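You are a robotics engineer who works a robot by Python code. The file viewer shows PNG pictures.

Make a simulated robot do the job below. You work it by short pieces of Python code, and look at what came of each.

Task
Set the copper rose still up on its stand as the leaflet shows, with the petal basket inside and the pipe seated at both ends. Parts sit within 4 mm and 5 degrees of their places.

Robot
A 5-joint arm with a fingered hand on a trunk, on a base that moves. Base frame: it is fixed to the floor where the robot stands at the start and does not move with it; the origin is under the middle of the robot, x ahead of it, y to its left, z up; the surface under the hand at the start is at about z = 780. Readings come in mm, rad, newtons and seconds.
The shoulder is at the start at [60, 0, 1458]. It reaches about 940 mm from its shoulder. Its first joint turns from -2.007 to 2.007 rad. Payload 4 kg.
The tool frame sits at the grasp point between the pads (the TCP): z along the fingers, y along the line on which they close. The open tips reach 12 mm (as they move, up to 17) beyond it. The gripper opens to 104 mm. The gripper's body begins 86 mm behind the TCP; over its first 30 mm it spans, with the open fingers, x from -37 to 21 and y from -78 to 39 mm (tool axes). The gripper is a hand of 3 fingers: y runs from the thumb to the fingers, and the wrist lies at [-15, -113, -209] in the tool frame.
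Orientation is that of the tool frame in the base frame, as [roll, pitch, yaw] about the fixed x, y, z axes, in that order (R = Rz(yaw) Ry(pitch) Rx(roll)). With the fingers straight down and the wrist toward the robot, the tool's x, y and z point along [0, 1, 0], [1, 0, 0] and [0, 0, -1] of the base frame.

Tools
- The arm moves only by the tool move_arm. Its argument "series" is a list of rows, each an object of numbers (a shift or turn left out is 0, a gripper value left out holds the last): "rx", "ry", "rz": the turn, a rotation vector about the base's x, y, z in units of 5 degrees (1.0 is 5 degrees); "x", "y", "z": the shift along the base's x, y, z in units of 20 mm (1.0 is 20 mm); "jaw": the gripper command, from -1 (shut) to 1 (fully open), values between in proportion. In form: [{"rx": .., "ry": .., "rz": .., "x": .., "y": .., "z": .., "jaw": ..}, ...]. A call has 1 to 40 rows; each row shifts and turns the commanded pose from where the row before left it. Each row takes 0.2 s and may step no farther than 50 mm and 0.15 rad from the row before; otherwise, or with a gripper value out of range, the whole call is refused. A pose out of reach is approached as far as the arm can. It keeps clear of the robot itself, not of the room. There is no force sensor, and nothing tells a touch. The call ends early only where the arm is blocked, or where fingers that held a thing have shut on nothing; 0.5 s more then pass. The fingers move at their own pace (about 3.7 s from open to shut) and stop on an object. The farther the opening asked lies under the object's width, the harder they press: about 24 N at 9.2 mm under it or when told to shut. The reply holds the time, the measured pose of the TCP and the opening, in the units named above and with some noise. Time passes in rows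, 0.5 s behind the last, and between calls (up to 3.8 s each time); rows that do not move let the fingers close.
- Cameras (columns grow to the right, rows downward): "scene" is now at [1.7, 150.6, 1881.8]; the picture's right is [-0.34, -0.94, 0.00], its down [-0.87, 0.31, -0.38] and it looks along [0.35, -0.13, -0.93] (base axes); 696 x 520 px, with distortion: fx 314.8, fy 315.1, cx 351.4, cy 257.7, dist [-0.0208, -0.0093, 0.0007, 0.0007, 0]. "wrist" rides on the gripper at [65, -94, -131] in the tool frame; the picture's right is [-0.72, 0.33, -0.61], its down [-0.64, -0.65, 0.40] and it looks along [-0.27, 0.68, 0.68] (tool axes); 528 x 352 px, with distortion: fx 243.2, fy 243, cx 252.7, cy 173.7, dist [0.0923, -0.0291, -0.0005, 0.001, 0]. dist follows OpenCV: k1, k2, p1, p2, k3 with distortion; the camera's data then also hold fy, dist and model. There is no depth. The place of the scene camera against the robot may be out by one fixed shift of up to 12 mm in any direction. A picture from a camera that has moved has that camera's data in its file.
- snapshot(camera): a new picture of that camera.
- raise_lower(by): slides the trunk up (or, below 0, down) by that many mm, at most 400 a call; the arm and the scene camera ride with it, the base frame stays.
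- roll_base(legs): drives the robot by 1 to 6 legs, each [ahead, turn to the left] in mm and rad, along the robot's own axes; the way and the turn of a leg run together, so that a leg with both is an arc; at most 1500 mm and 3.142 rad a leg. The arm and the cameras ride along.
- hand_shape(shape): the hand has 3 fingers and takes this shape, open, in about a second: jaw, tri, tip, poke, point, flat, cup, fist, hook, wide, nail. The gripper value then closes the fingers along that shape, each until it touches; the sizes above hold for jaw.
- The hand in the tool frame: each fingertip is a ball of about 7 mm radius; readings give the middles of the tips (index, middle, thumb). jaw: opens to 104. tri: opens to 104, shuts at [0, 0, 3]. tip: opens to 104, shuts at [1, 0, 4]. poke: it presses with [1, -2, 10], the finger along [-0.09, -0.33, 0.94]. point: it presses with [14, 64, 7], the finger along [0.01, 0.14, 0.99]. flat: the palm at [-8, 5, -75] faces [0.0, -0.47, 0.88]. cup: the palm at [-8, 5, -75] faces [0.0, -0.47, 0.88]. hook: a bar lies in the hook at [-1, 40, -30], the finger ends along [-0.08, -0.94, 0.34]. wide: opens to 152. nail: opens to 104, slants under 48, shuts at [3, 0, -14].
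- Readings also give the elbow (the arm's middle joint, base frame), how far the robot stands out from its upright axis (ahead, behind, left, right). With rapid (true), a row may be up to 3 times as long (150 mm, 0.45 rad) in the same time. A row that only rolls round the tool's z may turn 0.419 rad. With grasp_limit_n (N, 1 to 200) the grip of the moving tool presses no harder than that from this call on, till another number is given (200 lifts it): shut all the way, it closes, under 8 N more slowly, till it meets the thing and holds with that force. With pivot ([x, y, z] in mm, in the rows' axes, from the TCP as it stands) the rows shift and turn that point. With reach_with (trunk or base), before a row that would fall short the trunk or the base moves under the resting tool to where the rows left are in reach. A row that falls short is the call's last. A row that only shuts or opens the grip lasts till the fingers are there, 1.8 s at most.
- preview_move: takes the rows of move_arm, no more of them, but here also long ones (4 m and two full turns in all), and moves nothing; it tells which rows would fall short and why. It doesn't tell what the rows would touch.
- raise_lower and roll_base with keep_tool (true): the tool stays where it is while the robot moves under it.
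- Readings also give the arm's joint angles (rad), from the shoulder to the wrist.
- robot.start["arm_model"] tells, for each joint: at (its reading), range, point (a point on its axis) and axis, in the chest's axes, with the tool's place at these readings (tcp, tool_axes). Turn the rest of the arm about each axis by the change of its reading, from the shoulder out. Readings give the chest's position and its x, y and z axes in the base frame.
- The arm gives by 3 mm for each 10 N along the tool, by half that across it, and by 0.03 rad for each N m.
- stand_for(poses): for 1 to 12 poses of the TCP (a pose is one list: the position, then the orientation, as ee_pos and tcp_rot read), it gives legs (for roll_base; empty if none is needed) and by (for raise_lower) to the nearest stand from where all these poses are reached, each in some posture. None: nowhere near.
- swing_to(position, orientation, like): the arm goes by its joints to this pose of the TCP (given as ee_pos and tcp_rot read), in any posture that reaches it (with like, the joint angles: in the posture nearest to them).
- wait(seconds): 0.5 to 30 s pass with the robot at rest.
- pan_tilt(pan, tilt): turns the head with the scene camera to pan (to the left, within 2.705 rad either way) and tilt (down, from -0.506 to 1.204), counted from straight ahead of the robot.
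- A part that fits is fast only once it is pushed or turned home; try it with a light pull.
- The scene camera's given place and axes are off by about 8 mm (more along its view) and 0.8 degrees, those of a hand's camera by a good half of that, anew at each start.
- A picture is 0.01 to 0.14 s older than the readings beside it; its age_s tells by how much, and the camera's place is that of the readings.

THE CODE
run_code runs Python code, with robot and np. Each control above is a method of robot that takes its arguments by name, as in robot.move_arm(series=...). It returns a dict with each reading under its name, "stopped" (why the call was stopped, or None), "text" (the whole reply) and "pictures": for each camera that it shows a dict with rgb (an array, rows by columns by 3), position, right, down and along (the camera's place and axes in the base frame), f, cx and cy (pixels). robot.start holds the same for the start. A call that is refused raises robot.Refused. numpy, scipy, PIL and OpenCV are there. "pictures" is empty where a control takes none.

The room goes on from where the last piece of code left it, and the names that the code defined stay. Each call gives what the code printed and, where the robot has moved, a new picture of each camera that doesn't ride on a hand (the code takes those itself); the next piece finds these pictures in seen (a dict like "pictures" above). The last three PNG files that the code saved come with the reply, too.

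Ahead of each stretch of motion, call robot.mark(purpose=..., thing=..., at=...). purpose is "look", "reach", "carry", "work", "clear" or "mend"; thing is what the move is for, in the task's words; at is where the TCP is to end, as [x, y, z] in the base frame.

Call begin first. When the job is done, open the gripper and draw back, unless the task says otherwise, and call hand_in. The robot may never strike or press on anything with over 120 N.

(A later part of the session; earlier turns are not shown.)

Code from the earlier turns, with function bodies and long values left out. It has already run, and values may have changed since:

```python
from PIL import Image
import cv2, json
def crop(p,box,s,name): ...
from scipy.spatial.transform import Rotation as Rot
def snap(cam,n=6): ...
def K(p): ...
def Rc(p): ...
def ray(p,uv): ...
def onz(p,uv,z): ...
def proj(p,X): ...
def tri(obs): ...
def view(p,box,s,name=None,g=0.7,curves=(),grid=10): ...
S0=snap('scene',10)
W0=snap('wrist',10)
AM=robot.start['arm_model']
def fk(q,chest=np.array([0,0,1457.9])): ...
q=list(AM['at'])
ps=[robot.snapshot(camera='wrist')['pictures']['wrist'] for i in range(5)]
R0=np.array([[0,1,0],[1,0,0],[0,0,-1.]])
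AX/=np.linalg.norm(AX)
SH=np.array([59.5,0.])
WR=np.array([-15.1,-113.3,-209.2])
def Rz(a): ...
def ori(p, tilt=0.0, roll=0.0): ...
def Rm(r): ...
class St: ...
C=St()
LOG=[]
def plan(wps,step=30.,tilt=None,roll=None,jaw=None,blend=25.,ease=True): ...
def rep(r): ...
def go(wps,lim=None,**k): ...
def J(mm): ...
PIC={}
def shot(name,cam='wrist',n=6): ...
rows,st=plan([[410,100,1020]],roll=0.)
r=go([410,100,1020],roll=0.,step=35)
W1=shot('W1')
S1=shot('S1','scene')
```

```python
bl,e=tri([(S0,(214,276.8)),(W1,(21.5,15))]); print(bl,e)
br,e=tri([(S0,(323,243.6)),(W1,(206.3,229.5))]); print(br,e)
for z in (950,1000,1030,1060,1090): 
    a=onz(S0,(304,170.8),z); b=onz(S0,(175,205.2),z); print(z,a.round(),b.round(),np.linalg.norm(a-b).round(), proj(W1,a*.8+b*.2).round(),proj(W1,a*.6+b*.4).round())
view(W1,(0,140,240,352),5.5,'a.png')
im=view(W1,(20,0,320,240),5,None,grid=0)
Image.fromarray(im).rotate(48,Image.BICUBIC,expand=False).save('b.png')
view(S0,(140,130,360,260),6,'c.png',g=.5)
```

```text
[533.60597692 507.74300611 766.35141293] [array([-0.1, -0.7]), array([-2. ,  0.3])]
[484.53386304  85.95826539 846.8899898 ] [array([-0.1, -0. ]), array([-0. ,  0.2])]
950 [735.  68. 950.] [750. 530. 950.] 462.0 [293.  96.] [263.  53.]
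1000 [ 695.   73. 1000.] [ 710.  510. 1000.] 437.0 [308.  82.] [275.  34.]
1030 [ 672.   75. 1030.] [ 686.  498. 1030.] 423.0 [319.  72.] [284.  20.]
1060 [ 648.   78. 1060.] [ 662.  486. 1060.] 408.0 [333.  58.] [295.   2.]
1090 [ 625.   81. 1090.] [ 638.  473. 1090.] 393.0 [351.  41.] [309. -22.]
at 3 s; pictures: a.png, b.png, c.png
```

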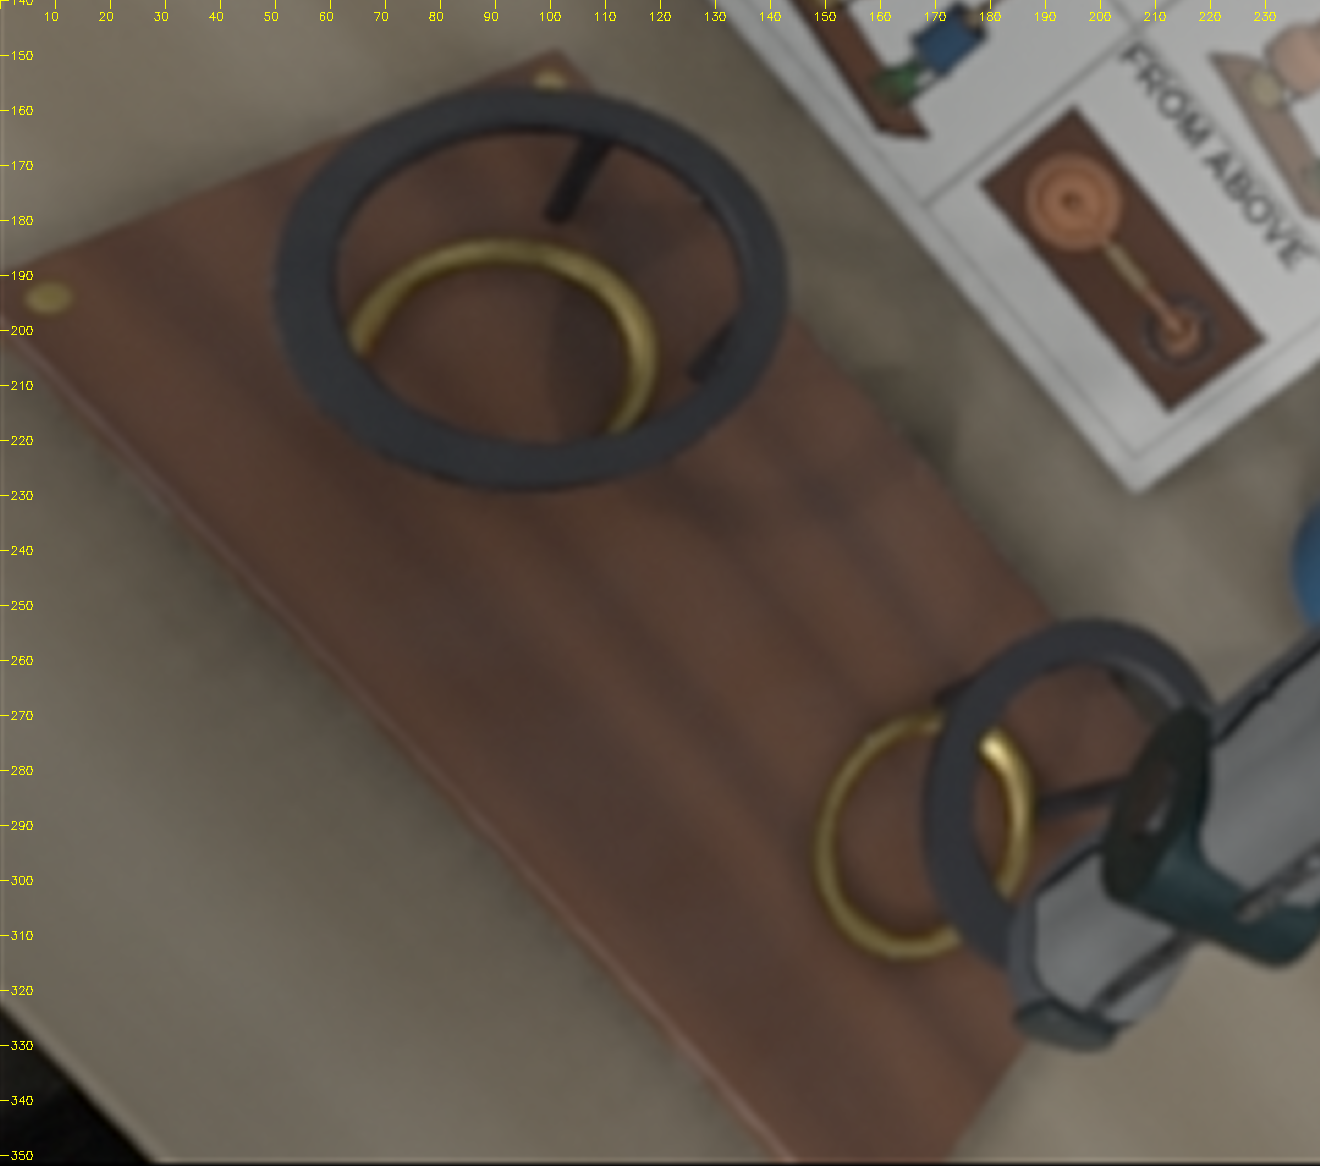

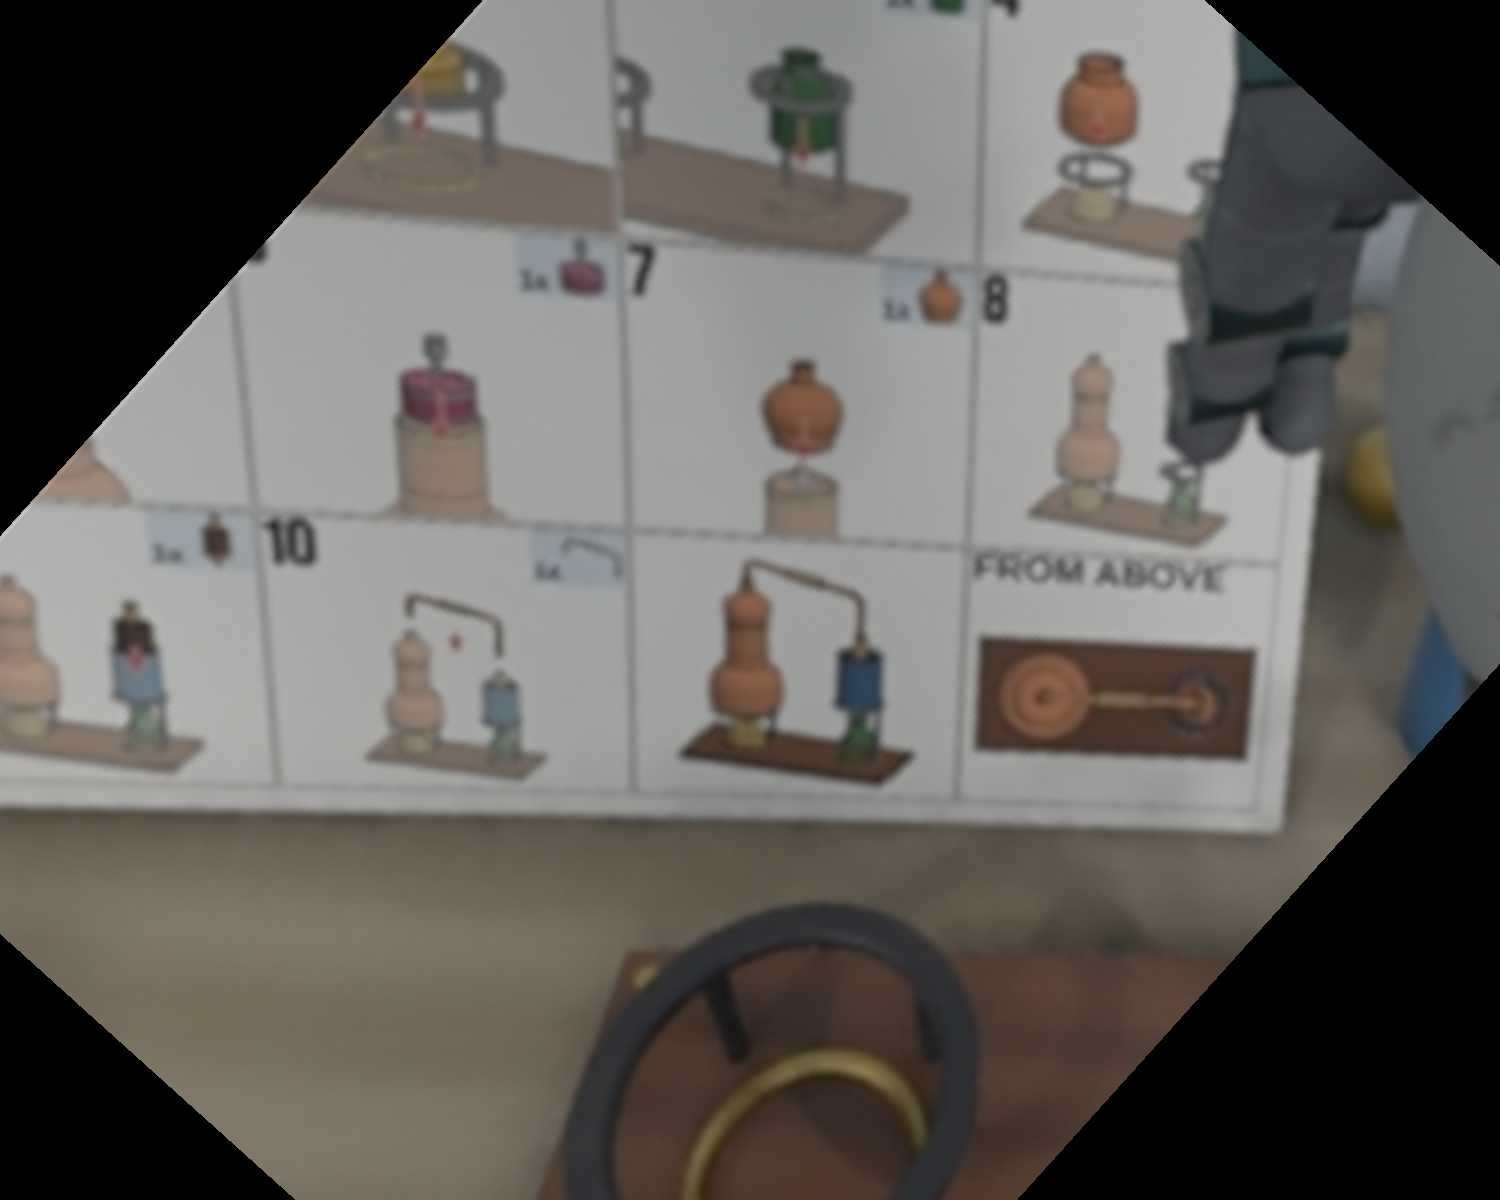

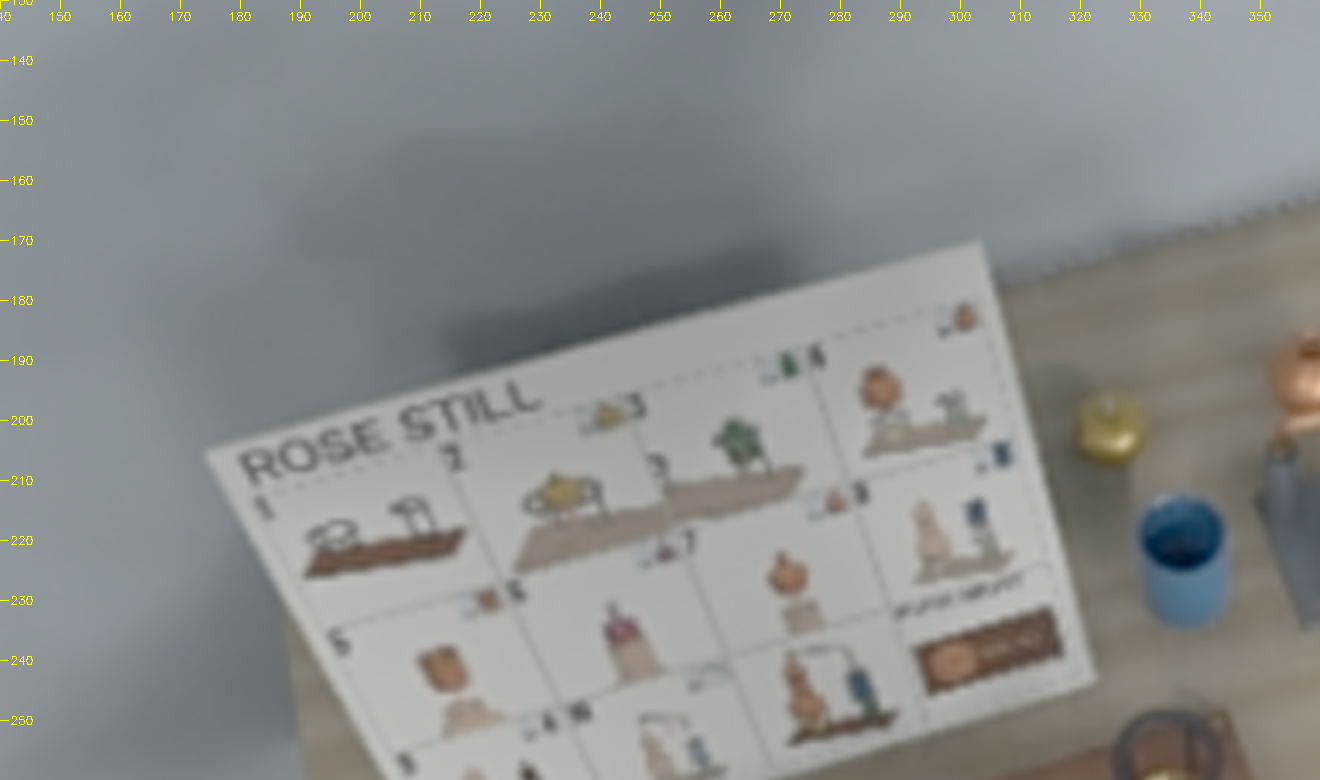

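```python
from scipy.ndimage import map_coordinates, gaussian_filter
def circ(c,r,n=60,a0=0,a1=360):
    a=np.radians(np.linspace(a0,a1,n,endpoint=False)); return np.c_[c[0]+r*np.cos(a),c[1]+r*np.sin(a),np.full(n,c[2])]
def fitc(p,uvs,z):
    X=onz(p,np.array(uvs,float),z)[:,:2]
    s=np.linalg.lstsq(np.c_[2*X,np.ones(len(X))],(X**2).sum(1),rcond=None)[0]; r=np.sqrt(s[2]+s[0]**2+s[1]**2)
    return np.round([s[0],s[1],z,r,np.std(np.linalg.norm(X-s[:2],axis=1))],1)
def U(pts,box,s): return np.array(pts,float)/s+np.array(box[:2])
b=(0,140);s=5.5
Lo=U([(274,290),(530,87),(790,290),(530,492),(350,430),(710,432),(350,148),(715,148)],b,s)
Li=U([(336,280),(540,124),(746,280),(540,443),(395,395),(690,395)],b,s)
Lb=U([(500,251),(642,350),(362,335),(410,280),(600,285),(625,420)],b,s)
Rb=U([(825,845),(905,948),(930,722),(1022,820),(850,770),(995,745),(850,922)],b,s)
Ro=U([(921,820),(1090,617),(1213,705),(975,680),(950,915),(1000,968)],b,s)
Ri=U([(975,815),(1095,660),(1010,710),(995,890),(1180,700)],b,s)
for z in (790,795): print('Lb',fitc(W1,Lb,z),'Rb',fitc(W1,Rb,z))
for z in (830,840,850,860,870,880): print('Lo',fitc(W1,Lo,z),'Li',fitc(W1,Li,z),'Ro',fitc(W1,Ro,z),'Ri',fitc(W1,Ri,z))
b=(190,235);s=7
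print('S Lb',fitc(S0,U([(692,300),(745,247),(795,282),(745,350)],b,s),795),'Rb',fitc(S0,U([(970,215),(1015,168),(1067,212),(1020,256)],b,s),795))
for z in (830,840,850,860,870,880): print(fitc(S0,U([(642,265),(730,182),(817,262),(728,349)],b,s),z),fitc(S0,U([(947,152),(1012,92),(1078,152),(1012,217)],b,s),z))
print(tri([(S0,(368.8,210.3)),(W0,(157,72)),(W1,(333.5,302.5))]))
print(tri([(S0,(360,231)),(W0,(108.5,117)),(W1,(264.5,294.3))]))
print(tri([(S0,(395,219.7)),(W0,(197.5,141.7))]))
print(tri([(S0,(343,250)),(W0,(17,132))]))
print(tri([(S0,(278.5,270)),(W1,(100,154.5))]))
print(tri([(S0,(285.3,295.4)),(W1,(9,194))]))
print('head top',tri([(S0,(358.5,187)),(W0,(155.5,35.5))]))
print('burner',tri([(S0,(325.2,201.5)),(W0,(52,10))]))
```

```text
Lb [4.182e+02 2.049e+02 7.900e+02 2.750e+01 4.000e-01] Rb [4.173e+02 5.490e+01 7.900e+02 2.430e+01 2.000e-01]
Lb [4.166e+02 2.040e+02 7.950e+02 2.710e+01 4.000e-01] Rb [4.157e+02 5.610e+01 7.950e+02 2.400e+01 2.000e-01]
Lo [4.243e+02 2.076e+02 8.300e+02 4.620e+01 4.000e-01] Li [4.242e+02 2.081e+02 8.300e+02 3.690e+01 1.000e-01] Ro [4.355e+02 4.130e+01 8.300e+02 3.910e+01 4.000e-01] Ri [4.365e+02 3.840e+01 8.300e+02 3.030e+01 1.000e-01]
Lo [4.206e+02 2.056e+02 8.400e+02 4.480e+01 4.000e-01] Li [4.204e+02 2.060e+02 8.400e+02 3.570e+01 1.000e-01] Ro [4.314e+02 4.440e+01 8.400e+02 3.780e+01 4.000e-01] Ri [4.324e+02 4.160e+01 8.400e+02 2.940e+01 1.000e-01]
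Lo [4.168e+02 2.035e+02 8.500e+02 4.330e+01 4.000e-01] Li [4.167e+02 2.039e+02 8.500e+02 3.460e+01 1.000e-01] Ro [4.273e+02 4.750e+01 8.500e+02 3.660e+01 4.000e-01] Ri [4.282e+02 4.480e+01 8.500e+02 2.840e+01 1.000e-01]
Lo [4.131e+02 2.014e+02 8.600e+02 4.190e+01 4.000e-01] Li [4.129e+02 2.018e+02 8.600e+02 3.340e+01 1.000e-01] Ro [4.232e+02 5.060e+01 8.600e+02 3.540e+01 4.000e-01] Ri [4.241e+02 4.800e+01 8.600e+02 2.750e+01 1.000e-01]
Lo [4.093e+02 1.994e+02 8.700e+02 4.050e+01 4.000e-01] Li [4.092e+02 1.997e+02 8.700e+02 3.230e+01 1.000e-01] Ro [4.191e+02 5.370e+01 8.700e+02 3.420e+01 4.000e-01] Ri [4.20e+02 5.11e+01 8.70e+02 2.65e+01 1.00e-01]
Lo [4.056e+02 1.973e+02 8.800e+02 3.900e+01 4.000e-01] Li [4.054e+02 1.977e+02 8.800e+02 3.120e+01 1.000e-01] Ro [4.15e+02 5.67e+01 8.80e+02 3.30e+01 4.00e-01] Ri [4.158e+02 5.430e+01 8.800e+02 2.560e+01 1.000e-01]
S Lb [4.121e+02 2.154e+02 7.950e+02 2.770e+01 5.000e-01] Rb [4.093e+02 6.600e+01 7.950e+02 2.520e+01 4.000e-01]
[4.189e+02 2.155e+02 8.300e+02 4.450e+01 2.000e-01] [4.274e+02 6.150e+01 8.300e+02 3.430e+01 5.000e-01]
[4.149e+02 2.149e+02 8.400e+02 4.410e+01 2.000e-01] [4.234e+02 6.230e+01 8.400e+02 3.400e+01 5.000e-01]
[4.110e+02 2.143e+02 8.500e+02 4.370e+01 2.000e-01] [4.193e+02 6.320e+01 8.500e+02 3.370e+01 5.000e-01]
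[4.070e+02 2.137e+02 8.600e+02 4.330e+01 2.000e-01] [4.153e+02 6.400e+01 8.600e+02 3.330e+01 5.000e-01]
[4.030e+02 2.131e+02 8.700e+02 4.280e+01 2.000e-01] [4.112e+02 6.490e+01 8.700e+02 3.300e+01 5.000e-01]
[3.991e+02 2.125e+02 8.800e+02 4.240e+01 2.000e-01] [4.072e+02 6.570e+01 8.800e+02 3.270e+01 5.000e-01]
(array([ 525.8185248 , -106.40301185,  910.11667327]), [array([ 0.6, -0.8]), array([-3.6, -0.5]), array([0.2, 1.5])])
(array([515.70577761, -72.04276217, 798.87031838]), [array([ 0.5, -1.8]), array([-4.8,  0.8]), array([-0.6,  2.2])])
(array([ 491.6701282 , -201.93827566,  834.99675596]), [array([0.2, 0. ]), array([-0.4, -0.4])])
(array([471.06991964,  14.18975719, 775.97283949]), [array([ 0.4, -1.5]), array([-4.4,  3.2])])
(array([483.14061441, 273.34892419, 753.98541732]), [array([-0.1, -0.8]), array([-2. ,  0.8])])
(array([375.91071935, 275.64425395, 748.26206717]), [array([0.2, 0.2]), array([ 0.5, -0.8])])
head top (array([ 658.78883438, -118.99014813,  863.1618784 ]), [array([ 0.9, -0.3]), array([-2.4, -0.9])])
burner (array([682.96470982,  12.84999028, 799.60703202]), [array([ 0.9, -1. ]), array([-4.3, -0. ])])
at 3 s; pictures: none, as the robot has not moved
```

```python
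np.set_printoptions(suppress=True,linewidth=160)
def toolcam(p):
    R=Rm(p['rd']); t=np.array(p['rd']['ee_pos']); q=dict(p)
    q['position']=R.T@(p['position']-t)
    for k in('right','down','along'): q[k]=R.T@p[k]
    return q
for p in (W0,W1):
    T=toolcam(p); print(T['position'],T['right'],T['down'],T['along'])
def plane_view(p,O,ex,ey,xr,yr,s,name=None,g=.6,grid=10):
    xs=np.arange(xr[0],xr[1],1/s); ys=np.arange(yr[0],yr[1],1/s); X,Y=np.meshgrid(xs,ys)
    P=np.array(O,float)+X[...,None]*np.array(ex,float)+Y[...,None]*np.array(ey,float)
    uv=proj(p,P.reshape(-1,3)).reshape(X.shape+(2,)).astype(np.float32)
    a=(255*(p['fl']/255.)**g).astype(np.float32)
    im=np.clip(cv2.remap(a,uv[...,0],uv[...,1],cv2.INTER_CUBIC),0,255).astype(np.uint8)
    ov=im.copy()
    for x in range(int(np.ceil(xr[0]/grid))*grid,int(xr[1]),grid):
        X=int(round((x-xr[0])*s)); cv2.line(ov,(X,0),(X,im.shape[0]),(0,255,255) if x else (255,0,0),1)
    for y in range(int(np.ceil(yr[0]/grid))*grid,int(yr[1]),grid):
        Y=int(round((y-yr[0])*s)); cv2.line(ov,(0,Y),(im.shape[1],Y),(0,255,255) if y else (255,0,0),1)
    im=cv2.addWeighted(im,.72,ov,.28,0)
    for x in range(int(np.ceil(xr[0]/grid))*grid,int(xr[1]),grid): cv2.putText(im,str(x),(int((x-xr[0])*s)-10,12),0,0.38,(255,255,0),1)
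    for y in range(int(np.ceil(yr[0]/grid))*grid,int(yr[1]),grid): cv2.putText(im,str(y),(2,int((y-yr[0])*s)+4),0,0.38,(255,255,0),1)
    if name: Image.fromarray(im).save(name)
    return im
T=toolcam(W1)
def ball(p,c,r,n=40):
    d=np.array(c)-p['position']; d/=np.linalg.norm(d); a=np.cross(d,[0.3,0.2,1]); a/=np.linalg.norm(a); b=np.cross(d,a); t=np.linspace(0,2*np.pi,n)
    return np.array(c)+r*(np.cos(t)[:,None]*a+np.sin(t)[:,None]*b)
view(T,(150,100,400,352),4.5,'a.png',curves=[ball(T,c,7) for c in W1['rd']['fingertips']])
plane_view(T,(4,0,0),(0,1,0),(0,0,1),(-100,110),(-130,40),5,'b.png')
```

```text
[  66.90774501  -94.5161568  -133.45699592] [-0.71900228  0.32565204 -0.61393215] [-0.64051305 -0.65341017  0.40347704] [-0.26972269  0.68338802  0.67839901]
[  65.19705341  -93.61097522 -132.20638995] [-0.7218527   0.32507866 -0.61101025] [-0.63886216 -0.65241475  0.40764543] [-0.26611562  0.68458907  0.67866429]
at 3 s; pictures: a.png, b.png
```

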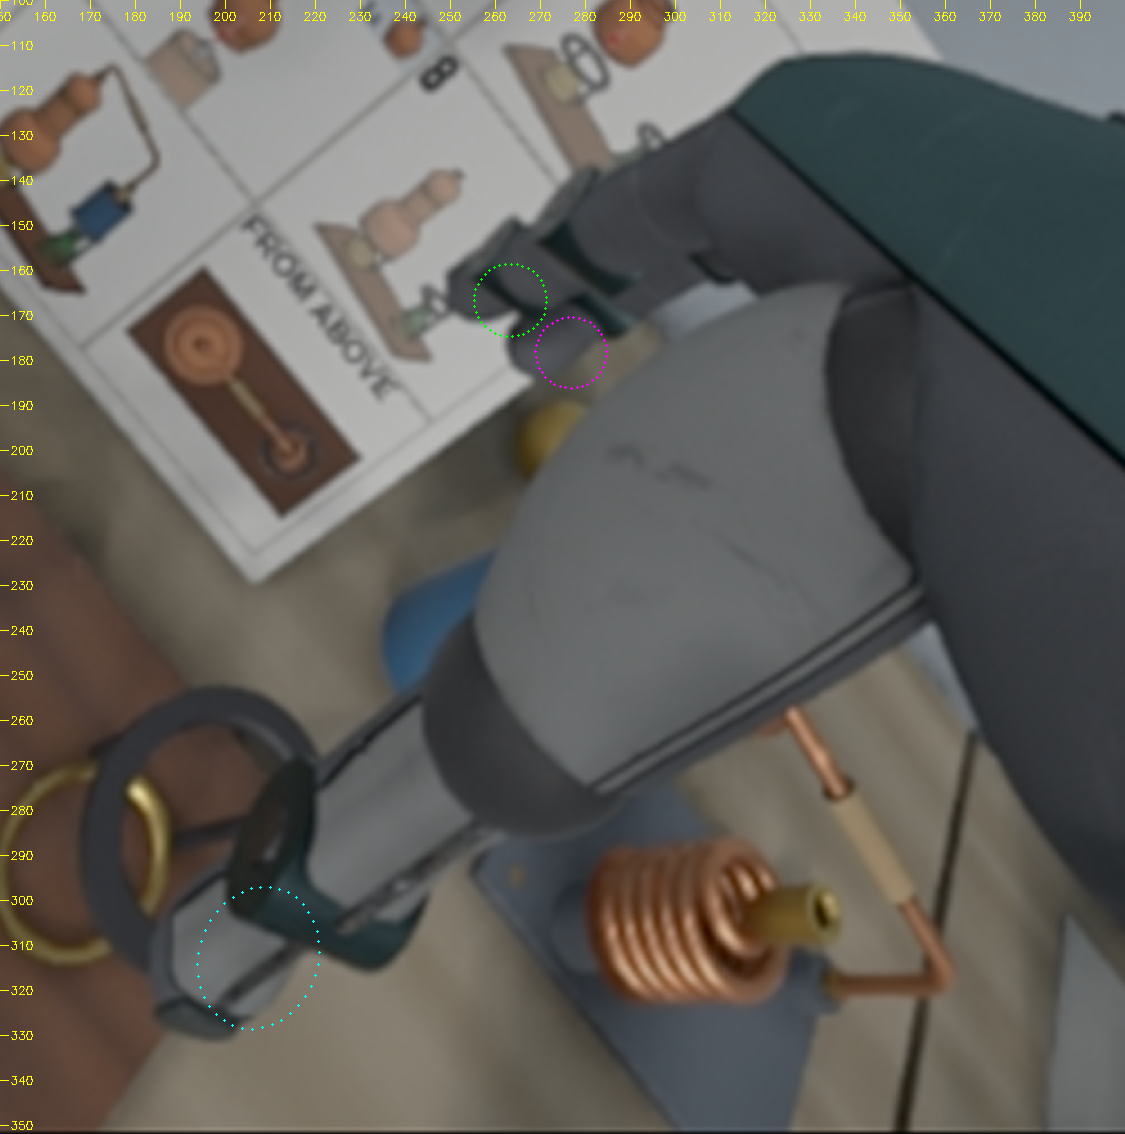

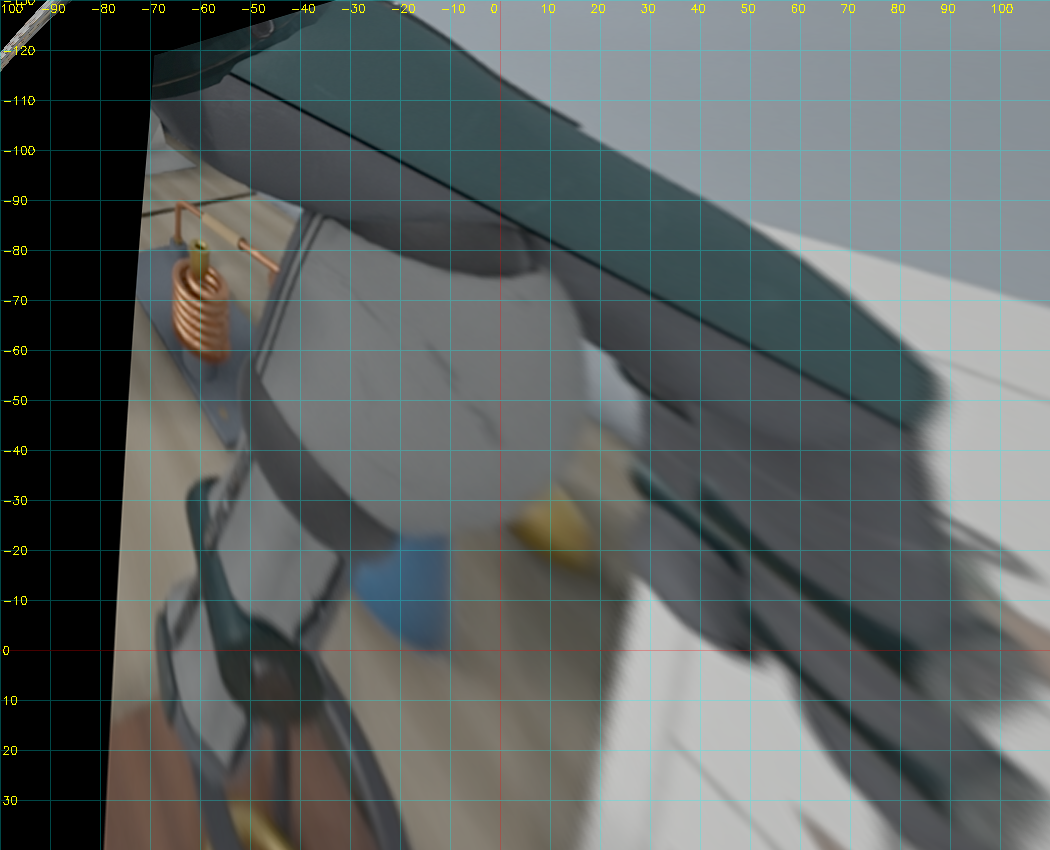

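```python
robot.mark(purpose='reach',thing='burner',at=[680,8,815])
r=go([[520,25,1000],[590,6,955]],jaw=J(46),step=30,blend=50)
W2=shot('W2')
view(W2,(0,0,528,352),2.7,'a.png',grid=20)
print(r['fingertips'])
```

```text
t 5.2 stop None cmd [590.   6. 955.] ee [589.6, 7.1, 953.8] fk [589.6   6.7 955.1] gap 46.1 dR [0.   0.09 0.25] q [0.016, 1.302, 0.0, 1.719, 0.0, -0.524, -0.002] chest [-0.6, 0.1, 1457.9]
[[6.4, 30.4, 4.0], [-10.7, 29.7, 4.2], [-0.3, -31.6, 3.6]]
at 5 s; pictures: scene, a.png
```

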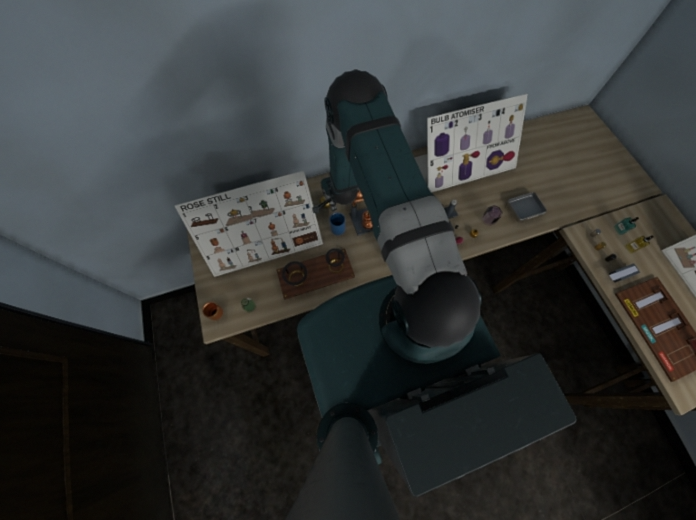

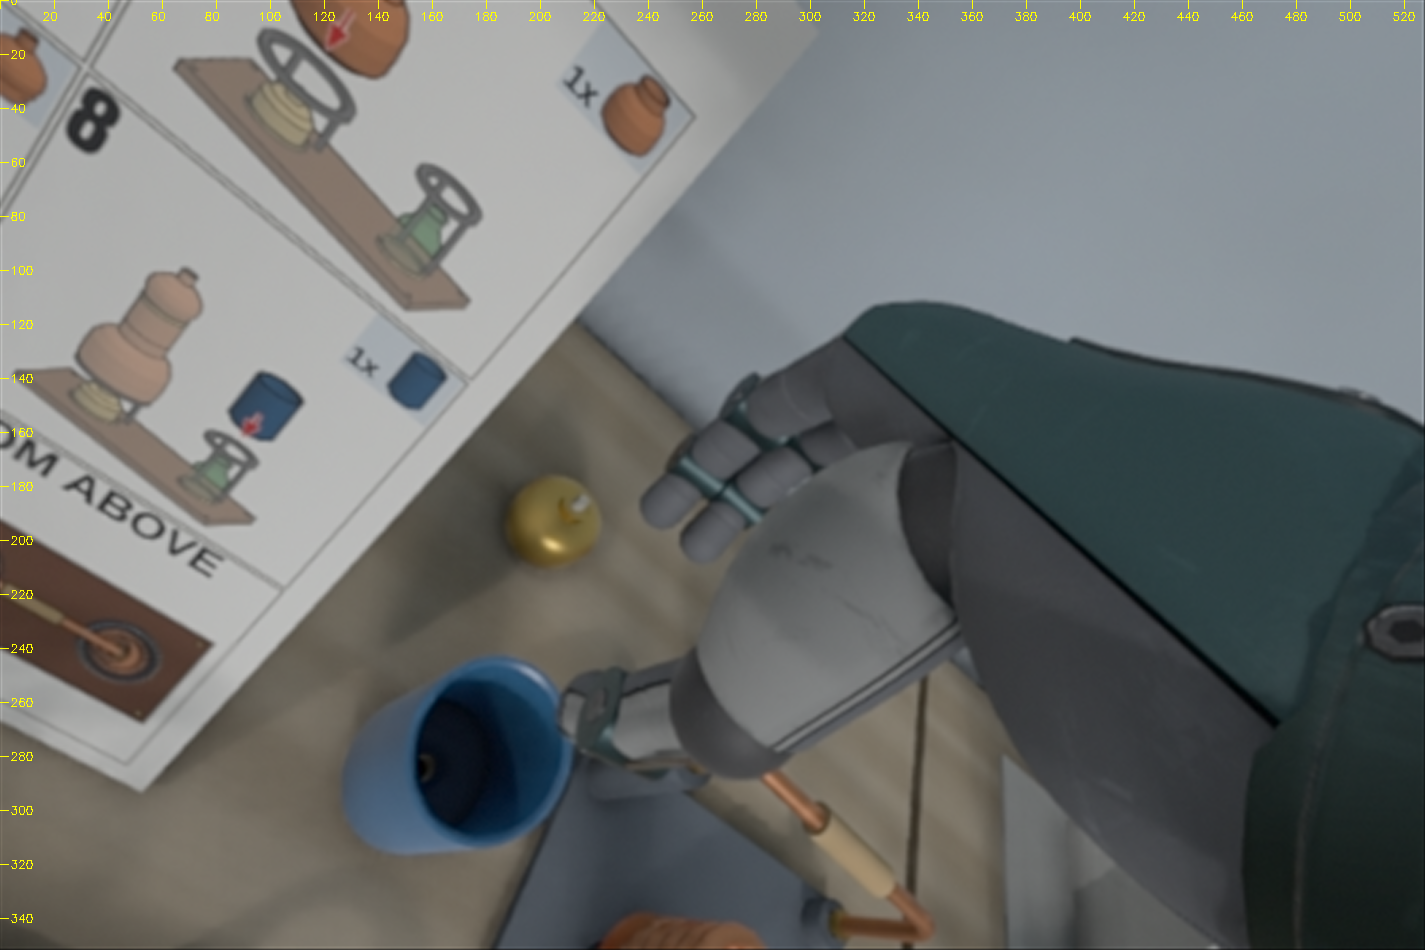

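```python
view(W2,(170,160,240,225),14,'a.png',grid=5)
view(W2,(115,230,385,352),5.2,'b.png',grid=10)
def side(p,c,rr,zr,s,name=None,g=.6,grid=5):
    d=np.array(c[:2])-p['position'][:2]; d/=np.linalg.norm(d)
    return plane_view(p,(c[0],c[1],0),(d[1],-d[0],0),(0,0,-1),(-rr,rr),(-zr[1],-zr[0]),s,name,g,grid)
print(tri([(W2,(215,185.5)),(S0,(324.8,196.8))]))
view(W1,(250,240,420,352),8,'c.png',grid=10)
```

```text
(array([642.0398477 ,  24.68964575, 892.70023161]), [array([-0. ,  0.7]), array([-0.2, -0.1])])
at 5 s; pictures: a.png, b.png, c.png
```

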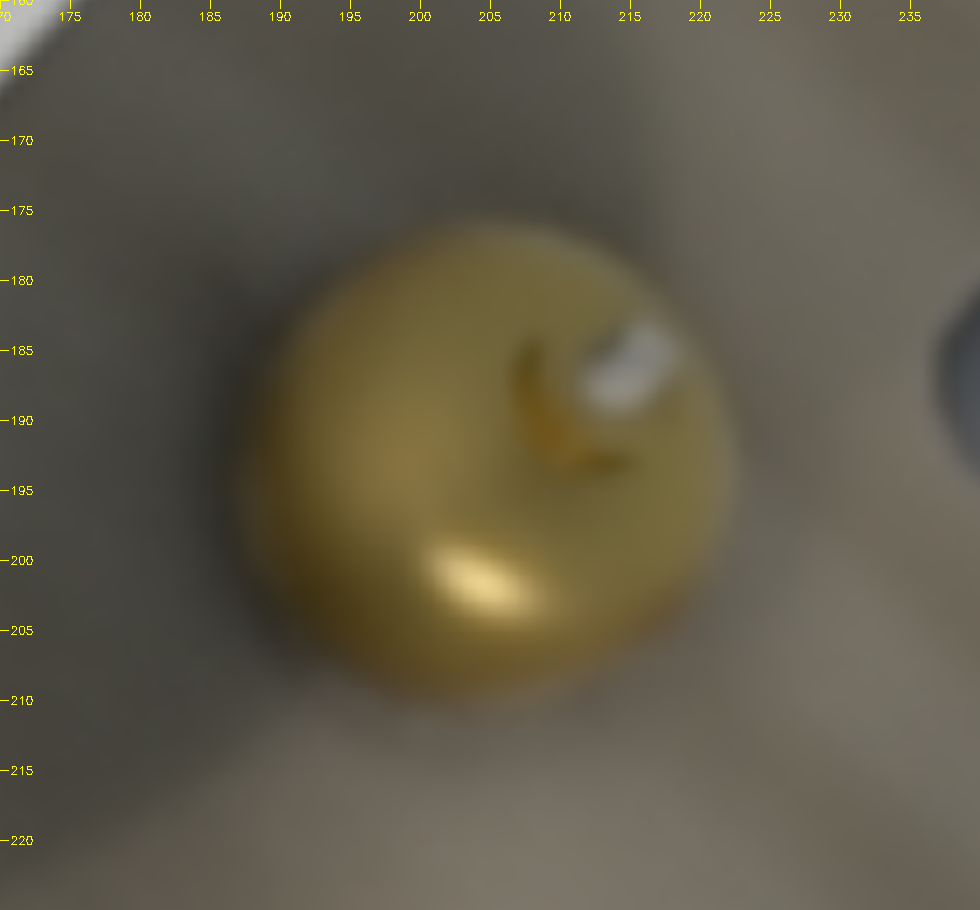

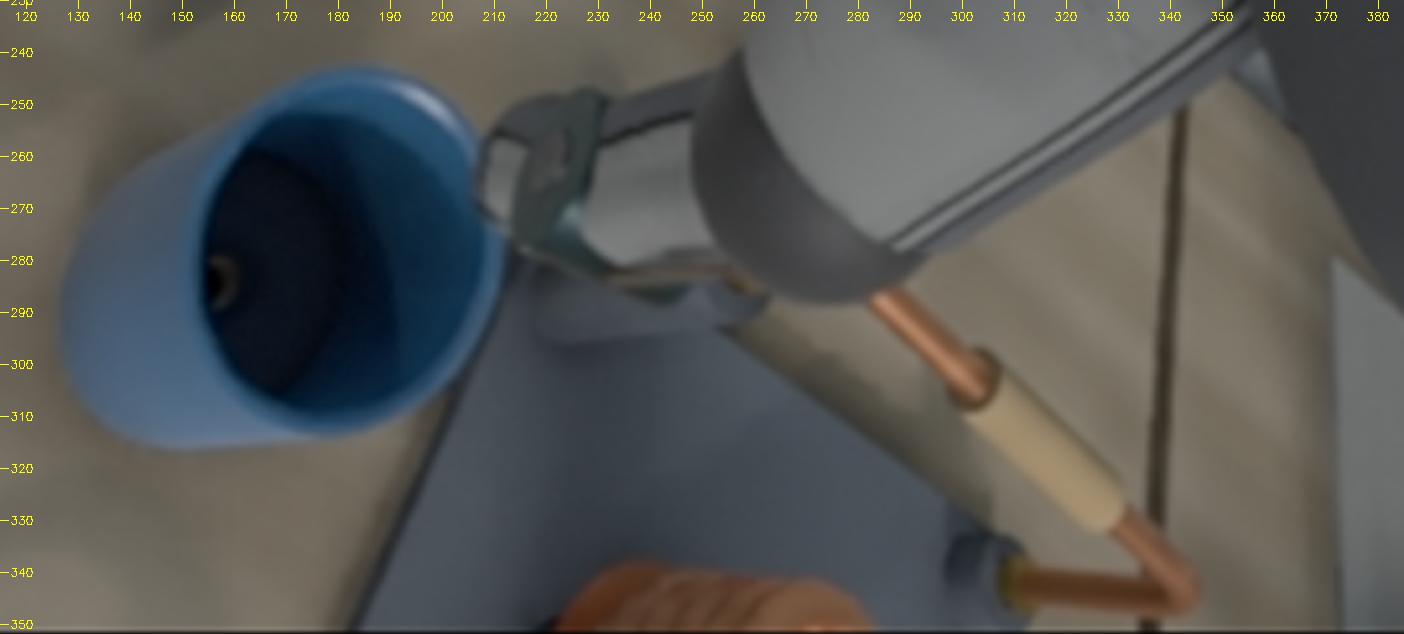

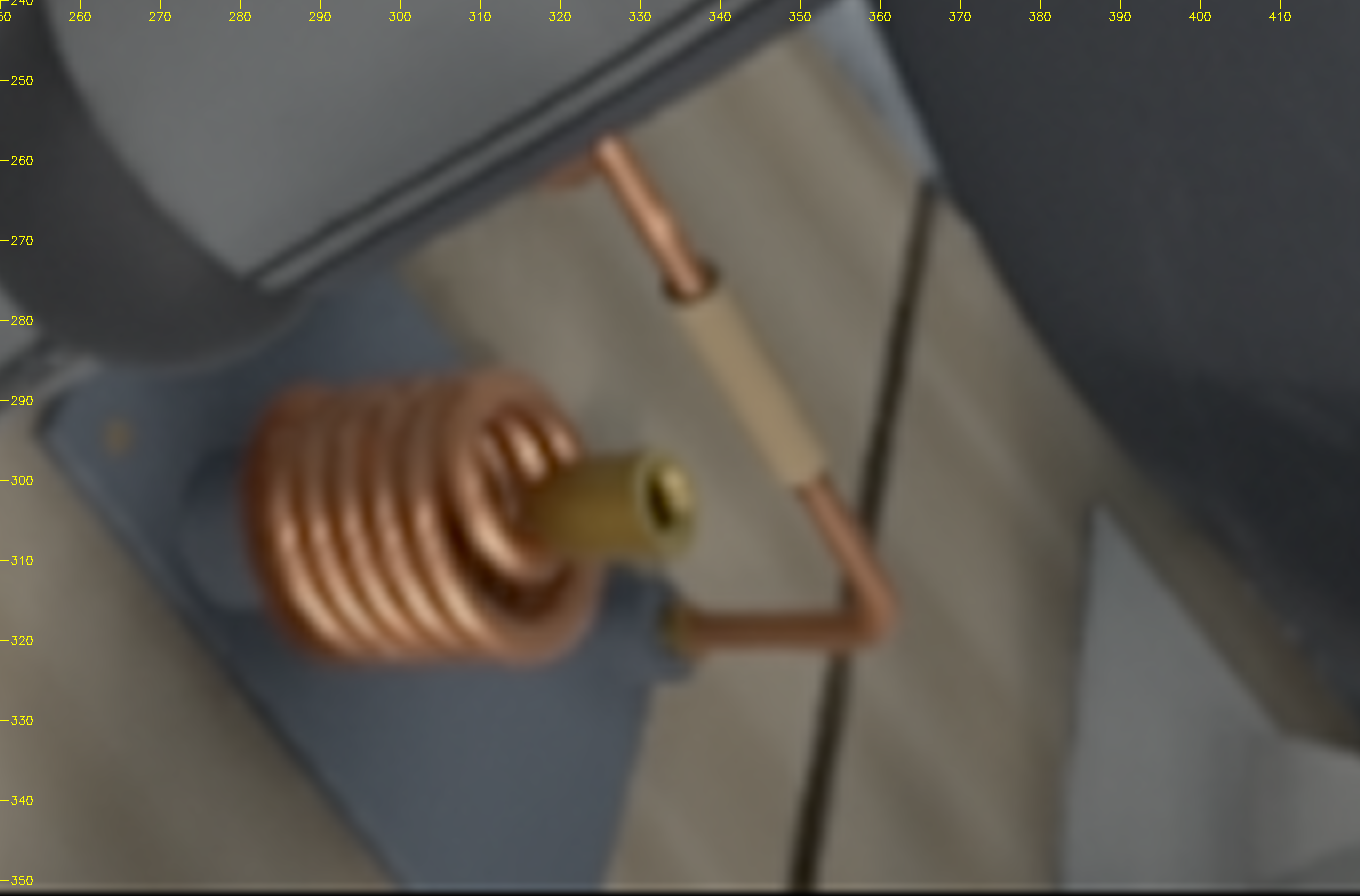

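```python
def relcam(p,t,R):
    return R.T@(p['position']-t), R.T@Rc(p)
Rref=Rot.from_matrix(relcam(W1,*W1['cmd'])[1])
for p in (W0,W1,W2):
    for nm,(t,R) in dict(cmd=p['cmd'],ee=(np.array(p['rd']['ee_pos']),Rm(p['rd'])),fk=fk(p['rd']['joint angles'],np.array(p['rd']['chest position']))).items():
        a,b=relcam(p,t,R); print(nm,a.round(1),np.degrees((Rot.from_matrix(b)*Rref.inv()).as_rotvec()).round(2))
for c,uvs in (((418.2,204.9),[(101.5,179),(127,208.3)]),((417.3,54.9),[(172,267),(189,287)])):
    for uv in uvs:
        d=onz(W1,uv,790)[:2]-c; print(d.round(1),np.linalg.norm(d).round(1),np.degrees(np.arctan2(d[1],d[0])).round())
print('sleeve L',tri([(W0,(164,55.5)),(W1,(336.5,275.5)),(W2,(302.5,302.7))]))
print('leaf br',tri([(W1,(206.3,229.8)),(W2,(53,293.5))]))
print('atom stand corner',tri([(W0,(250.3,78)),(W1,(387,302.5)),(W2,(371.5,279))]))
print('leg R',tri([(W0,(199.8,106)),(W1,(334.5,319)),(W2,(310,342))]))
print('plate scr',tri([(W0,(108.5,117)),(W1,(264.7,294.5))]))
print('coil',tri([(W0,(157,72)),(W1,(333.3,302.7))]))
print('seam',tri([(W0,(220,52.5)),(W1,(366,262))]))
view(W0,(0,0,120,150),8,'a.png',grid=10)
view(W0,(90,20,230,160),8,'b.png',grid=10)
view(W0,(125,150,225,240),10,'c.png',grid=10)
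```

```text
cmd [  65.8  -93.9 -133.5] [ 0.02 -0.02  0.12]
ee [  66.9  -94.5 -133.5] [ 0.06 -0.05  0.13]
fk [  65.8  -92.9 -133.6] [ 0.01 -0.01  0.17]
cmd [  64.7  -94.1 -132.5] [0. 0. 0.]
ee [  65.2  -93.6 -132.2] [-0.03  0.23  0.1 ]
fk [  64.6  -92.5 -132.9] [-0.01  0.07  0.13]
cmd [  66.   -94.1 -132. ] [ 0.23 -0.1  -0.05]
ee [  65.3  -93.7 -133.1] [ 0.14 -0.09  0.2 ]
fk [  65.4  -93.7 -131.8] [ 0.16 -0.02  0.11]
[30.5 25.1] 39.5 39.0
[ 29.2 -27. ] 39.7 -43.0
[22.7 19.3] 29.8 40.0
[ 22.3 -18.6] 29.0 -40.0
sleeve L (array([ 605.69602525, -131.98381747,  876.25761143]), [array([0.1, 0.3]), array([ 0.6, -0.2]), array([-0.8,  0.1])])
leaf br (array([524.85876022,  72.15176248, 777.90426464]), [array([0.3, 0.7]), array([-0.9, -1.2])])
atom stand corner (array([ 795.83288756, -408.56977371,  781.75064835]), [array([-0.1,  0.1]), array([0.7, 0.2]), array([-0.7, -0.1])])
leg R (array([ 604.5121286 , -230.51590206,  801.19597886]), [array([0.1, 0.3]), array([ 0.7, -0.4]), array([-0.8,  0.2])])
plate scr (array([527.10440908, -78.92446038, 787.42318048]), [array([-0.2,  0.4]), array([ 0.4, -0.2])])
coil (array([ 533.85739473, -112.59389997,  903.50040015]), [array([-0.2,  0.5]), array([ 0.4, -0.2])])
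seam (array([ 850.36901941, -320.64909223,  770.80321243]), [array([-0.1,  0.1]), array([ 0.1, -0. ])])
at 5 s; pictures: a.png, b.png, c.png
```

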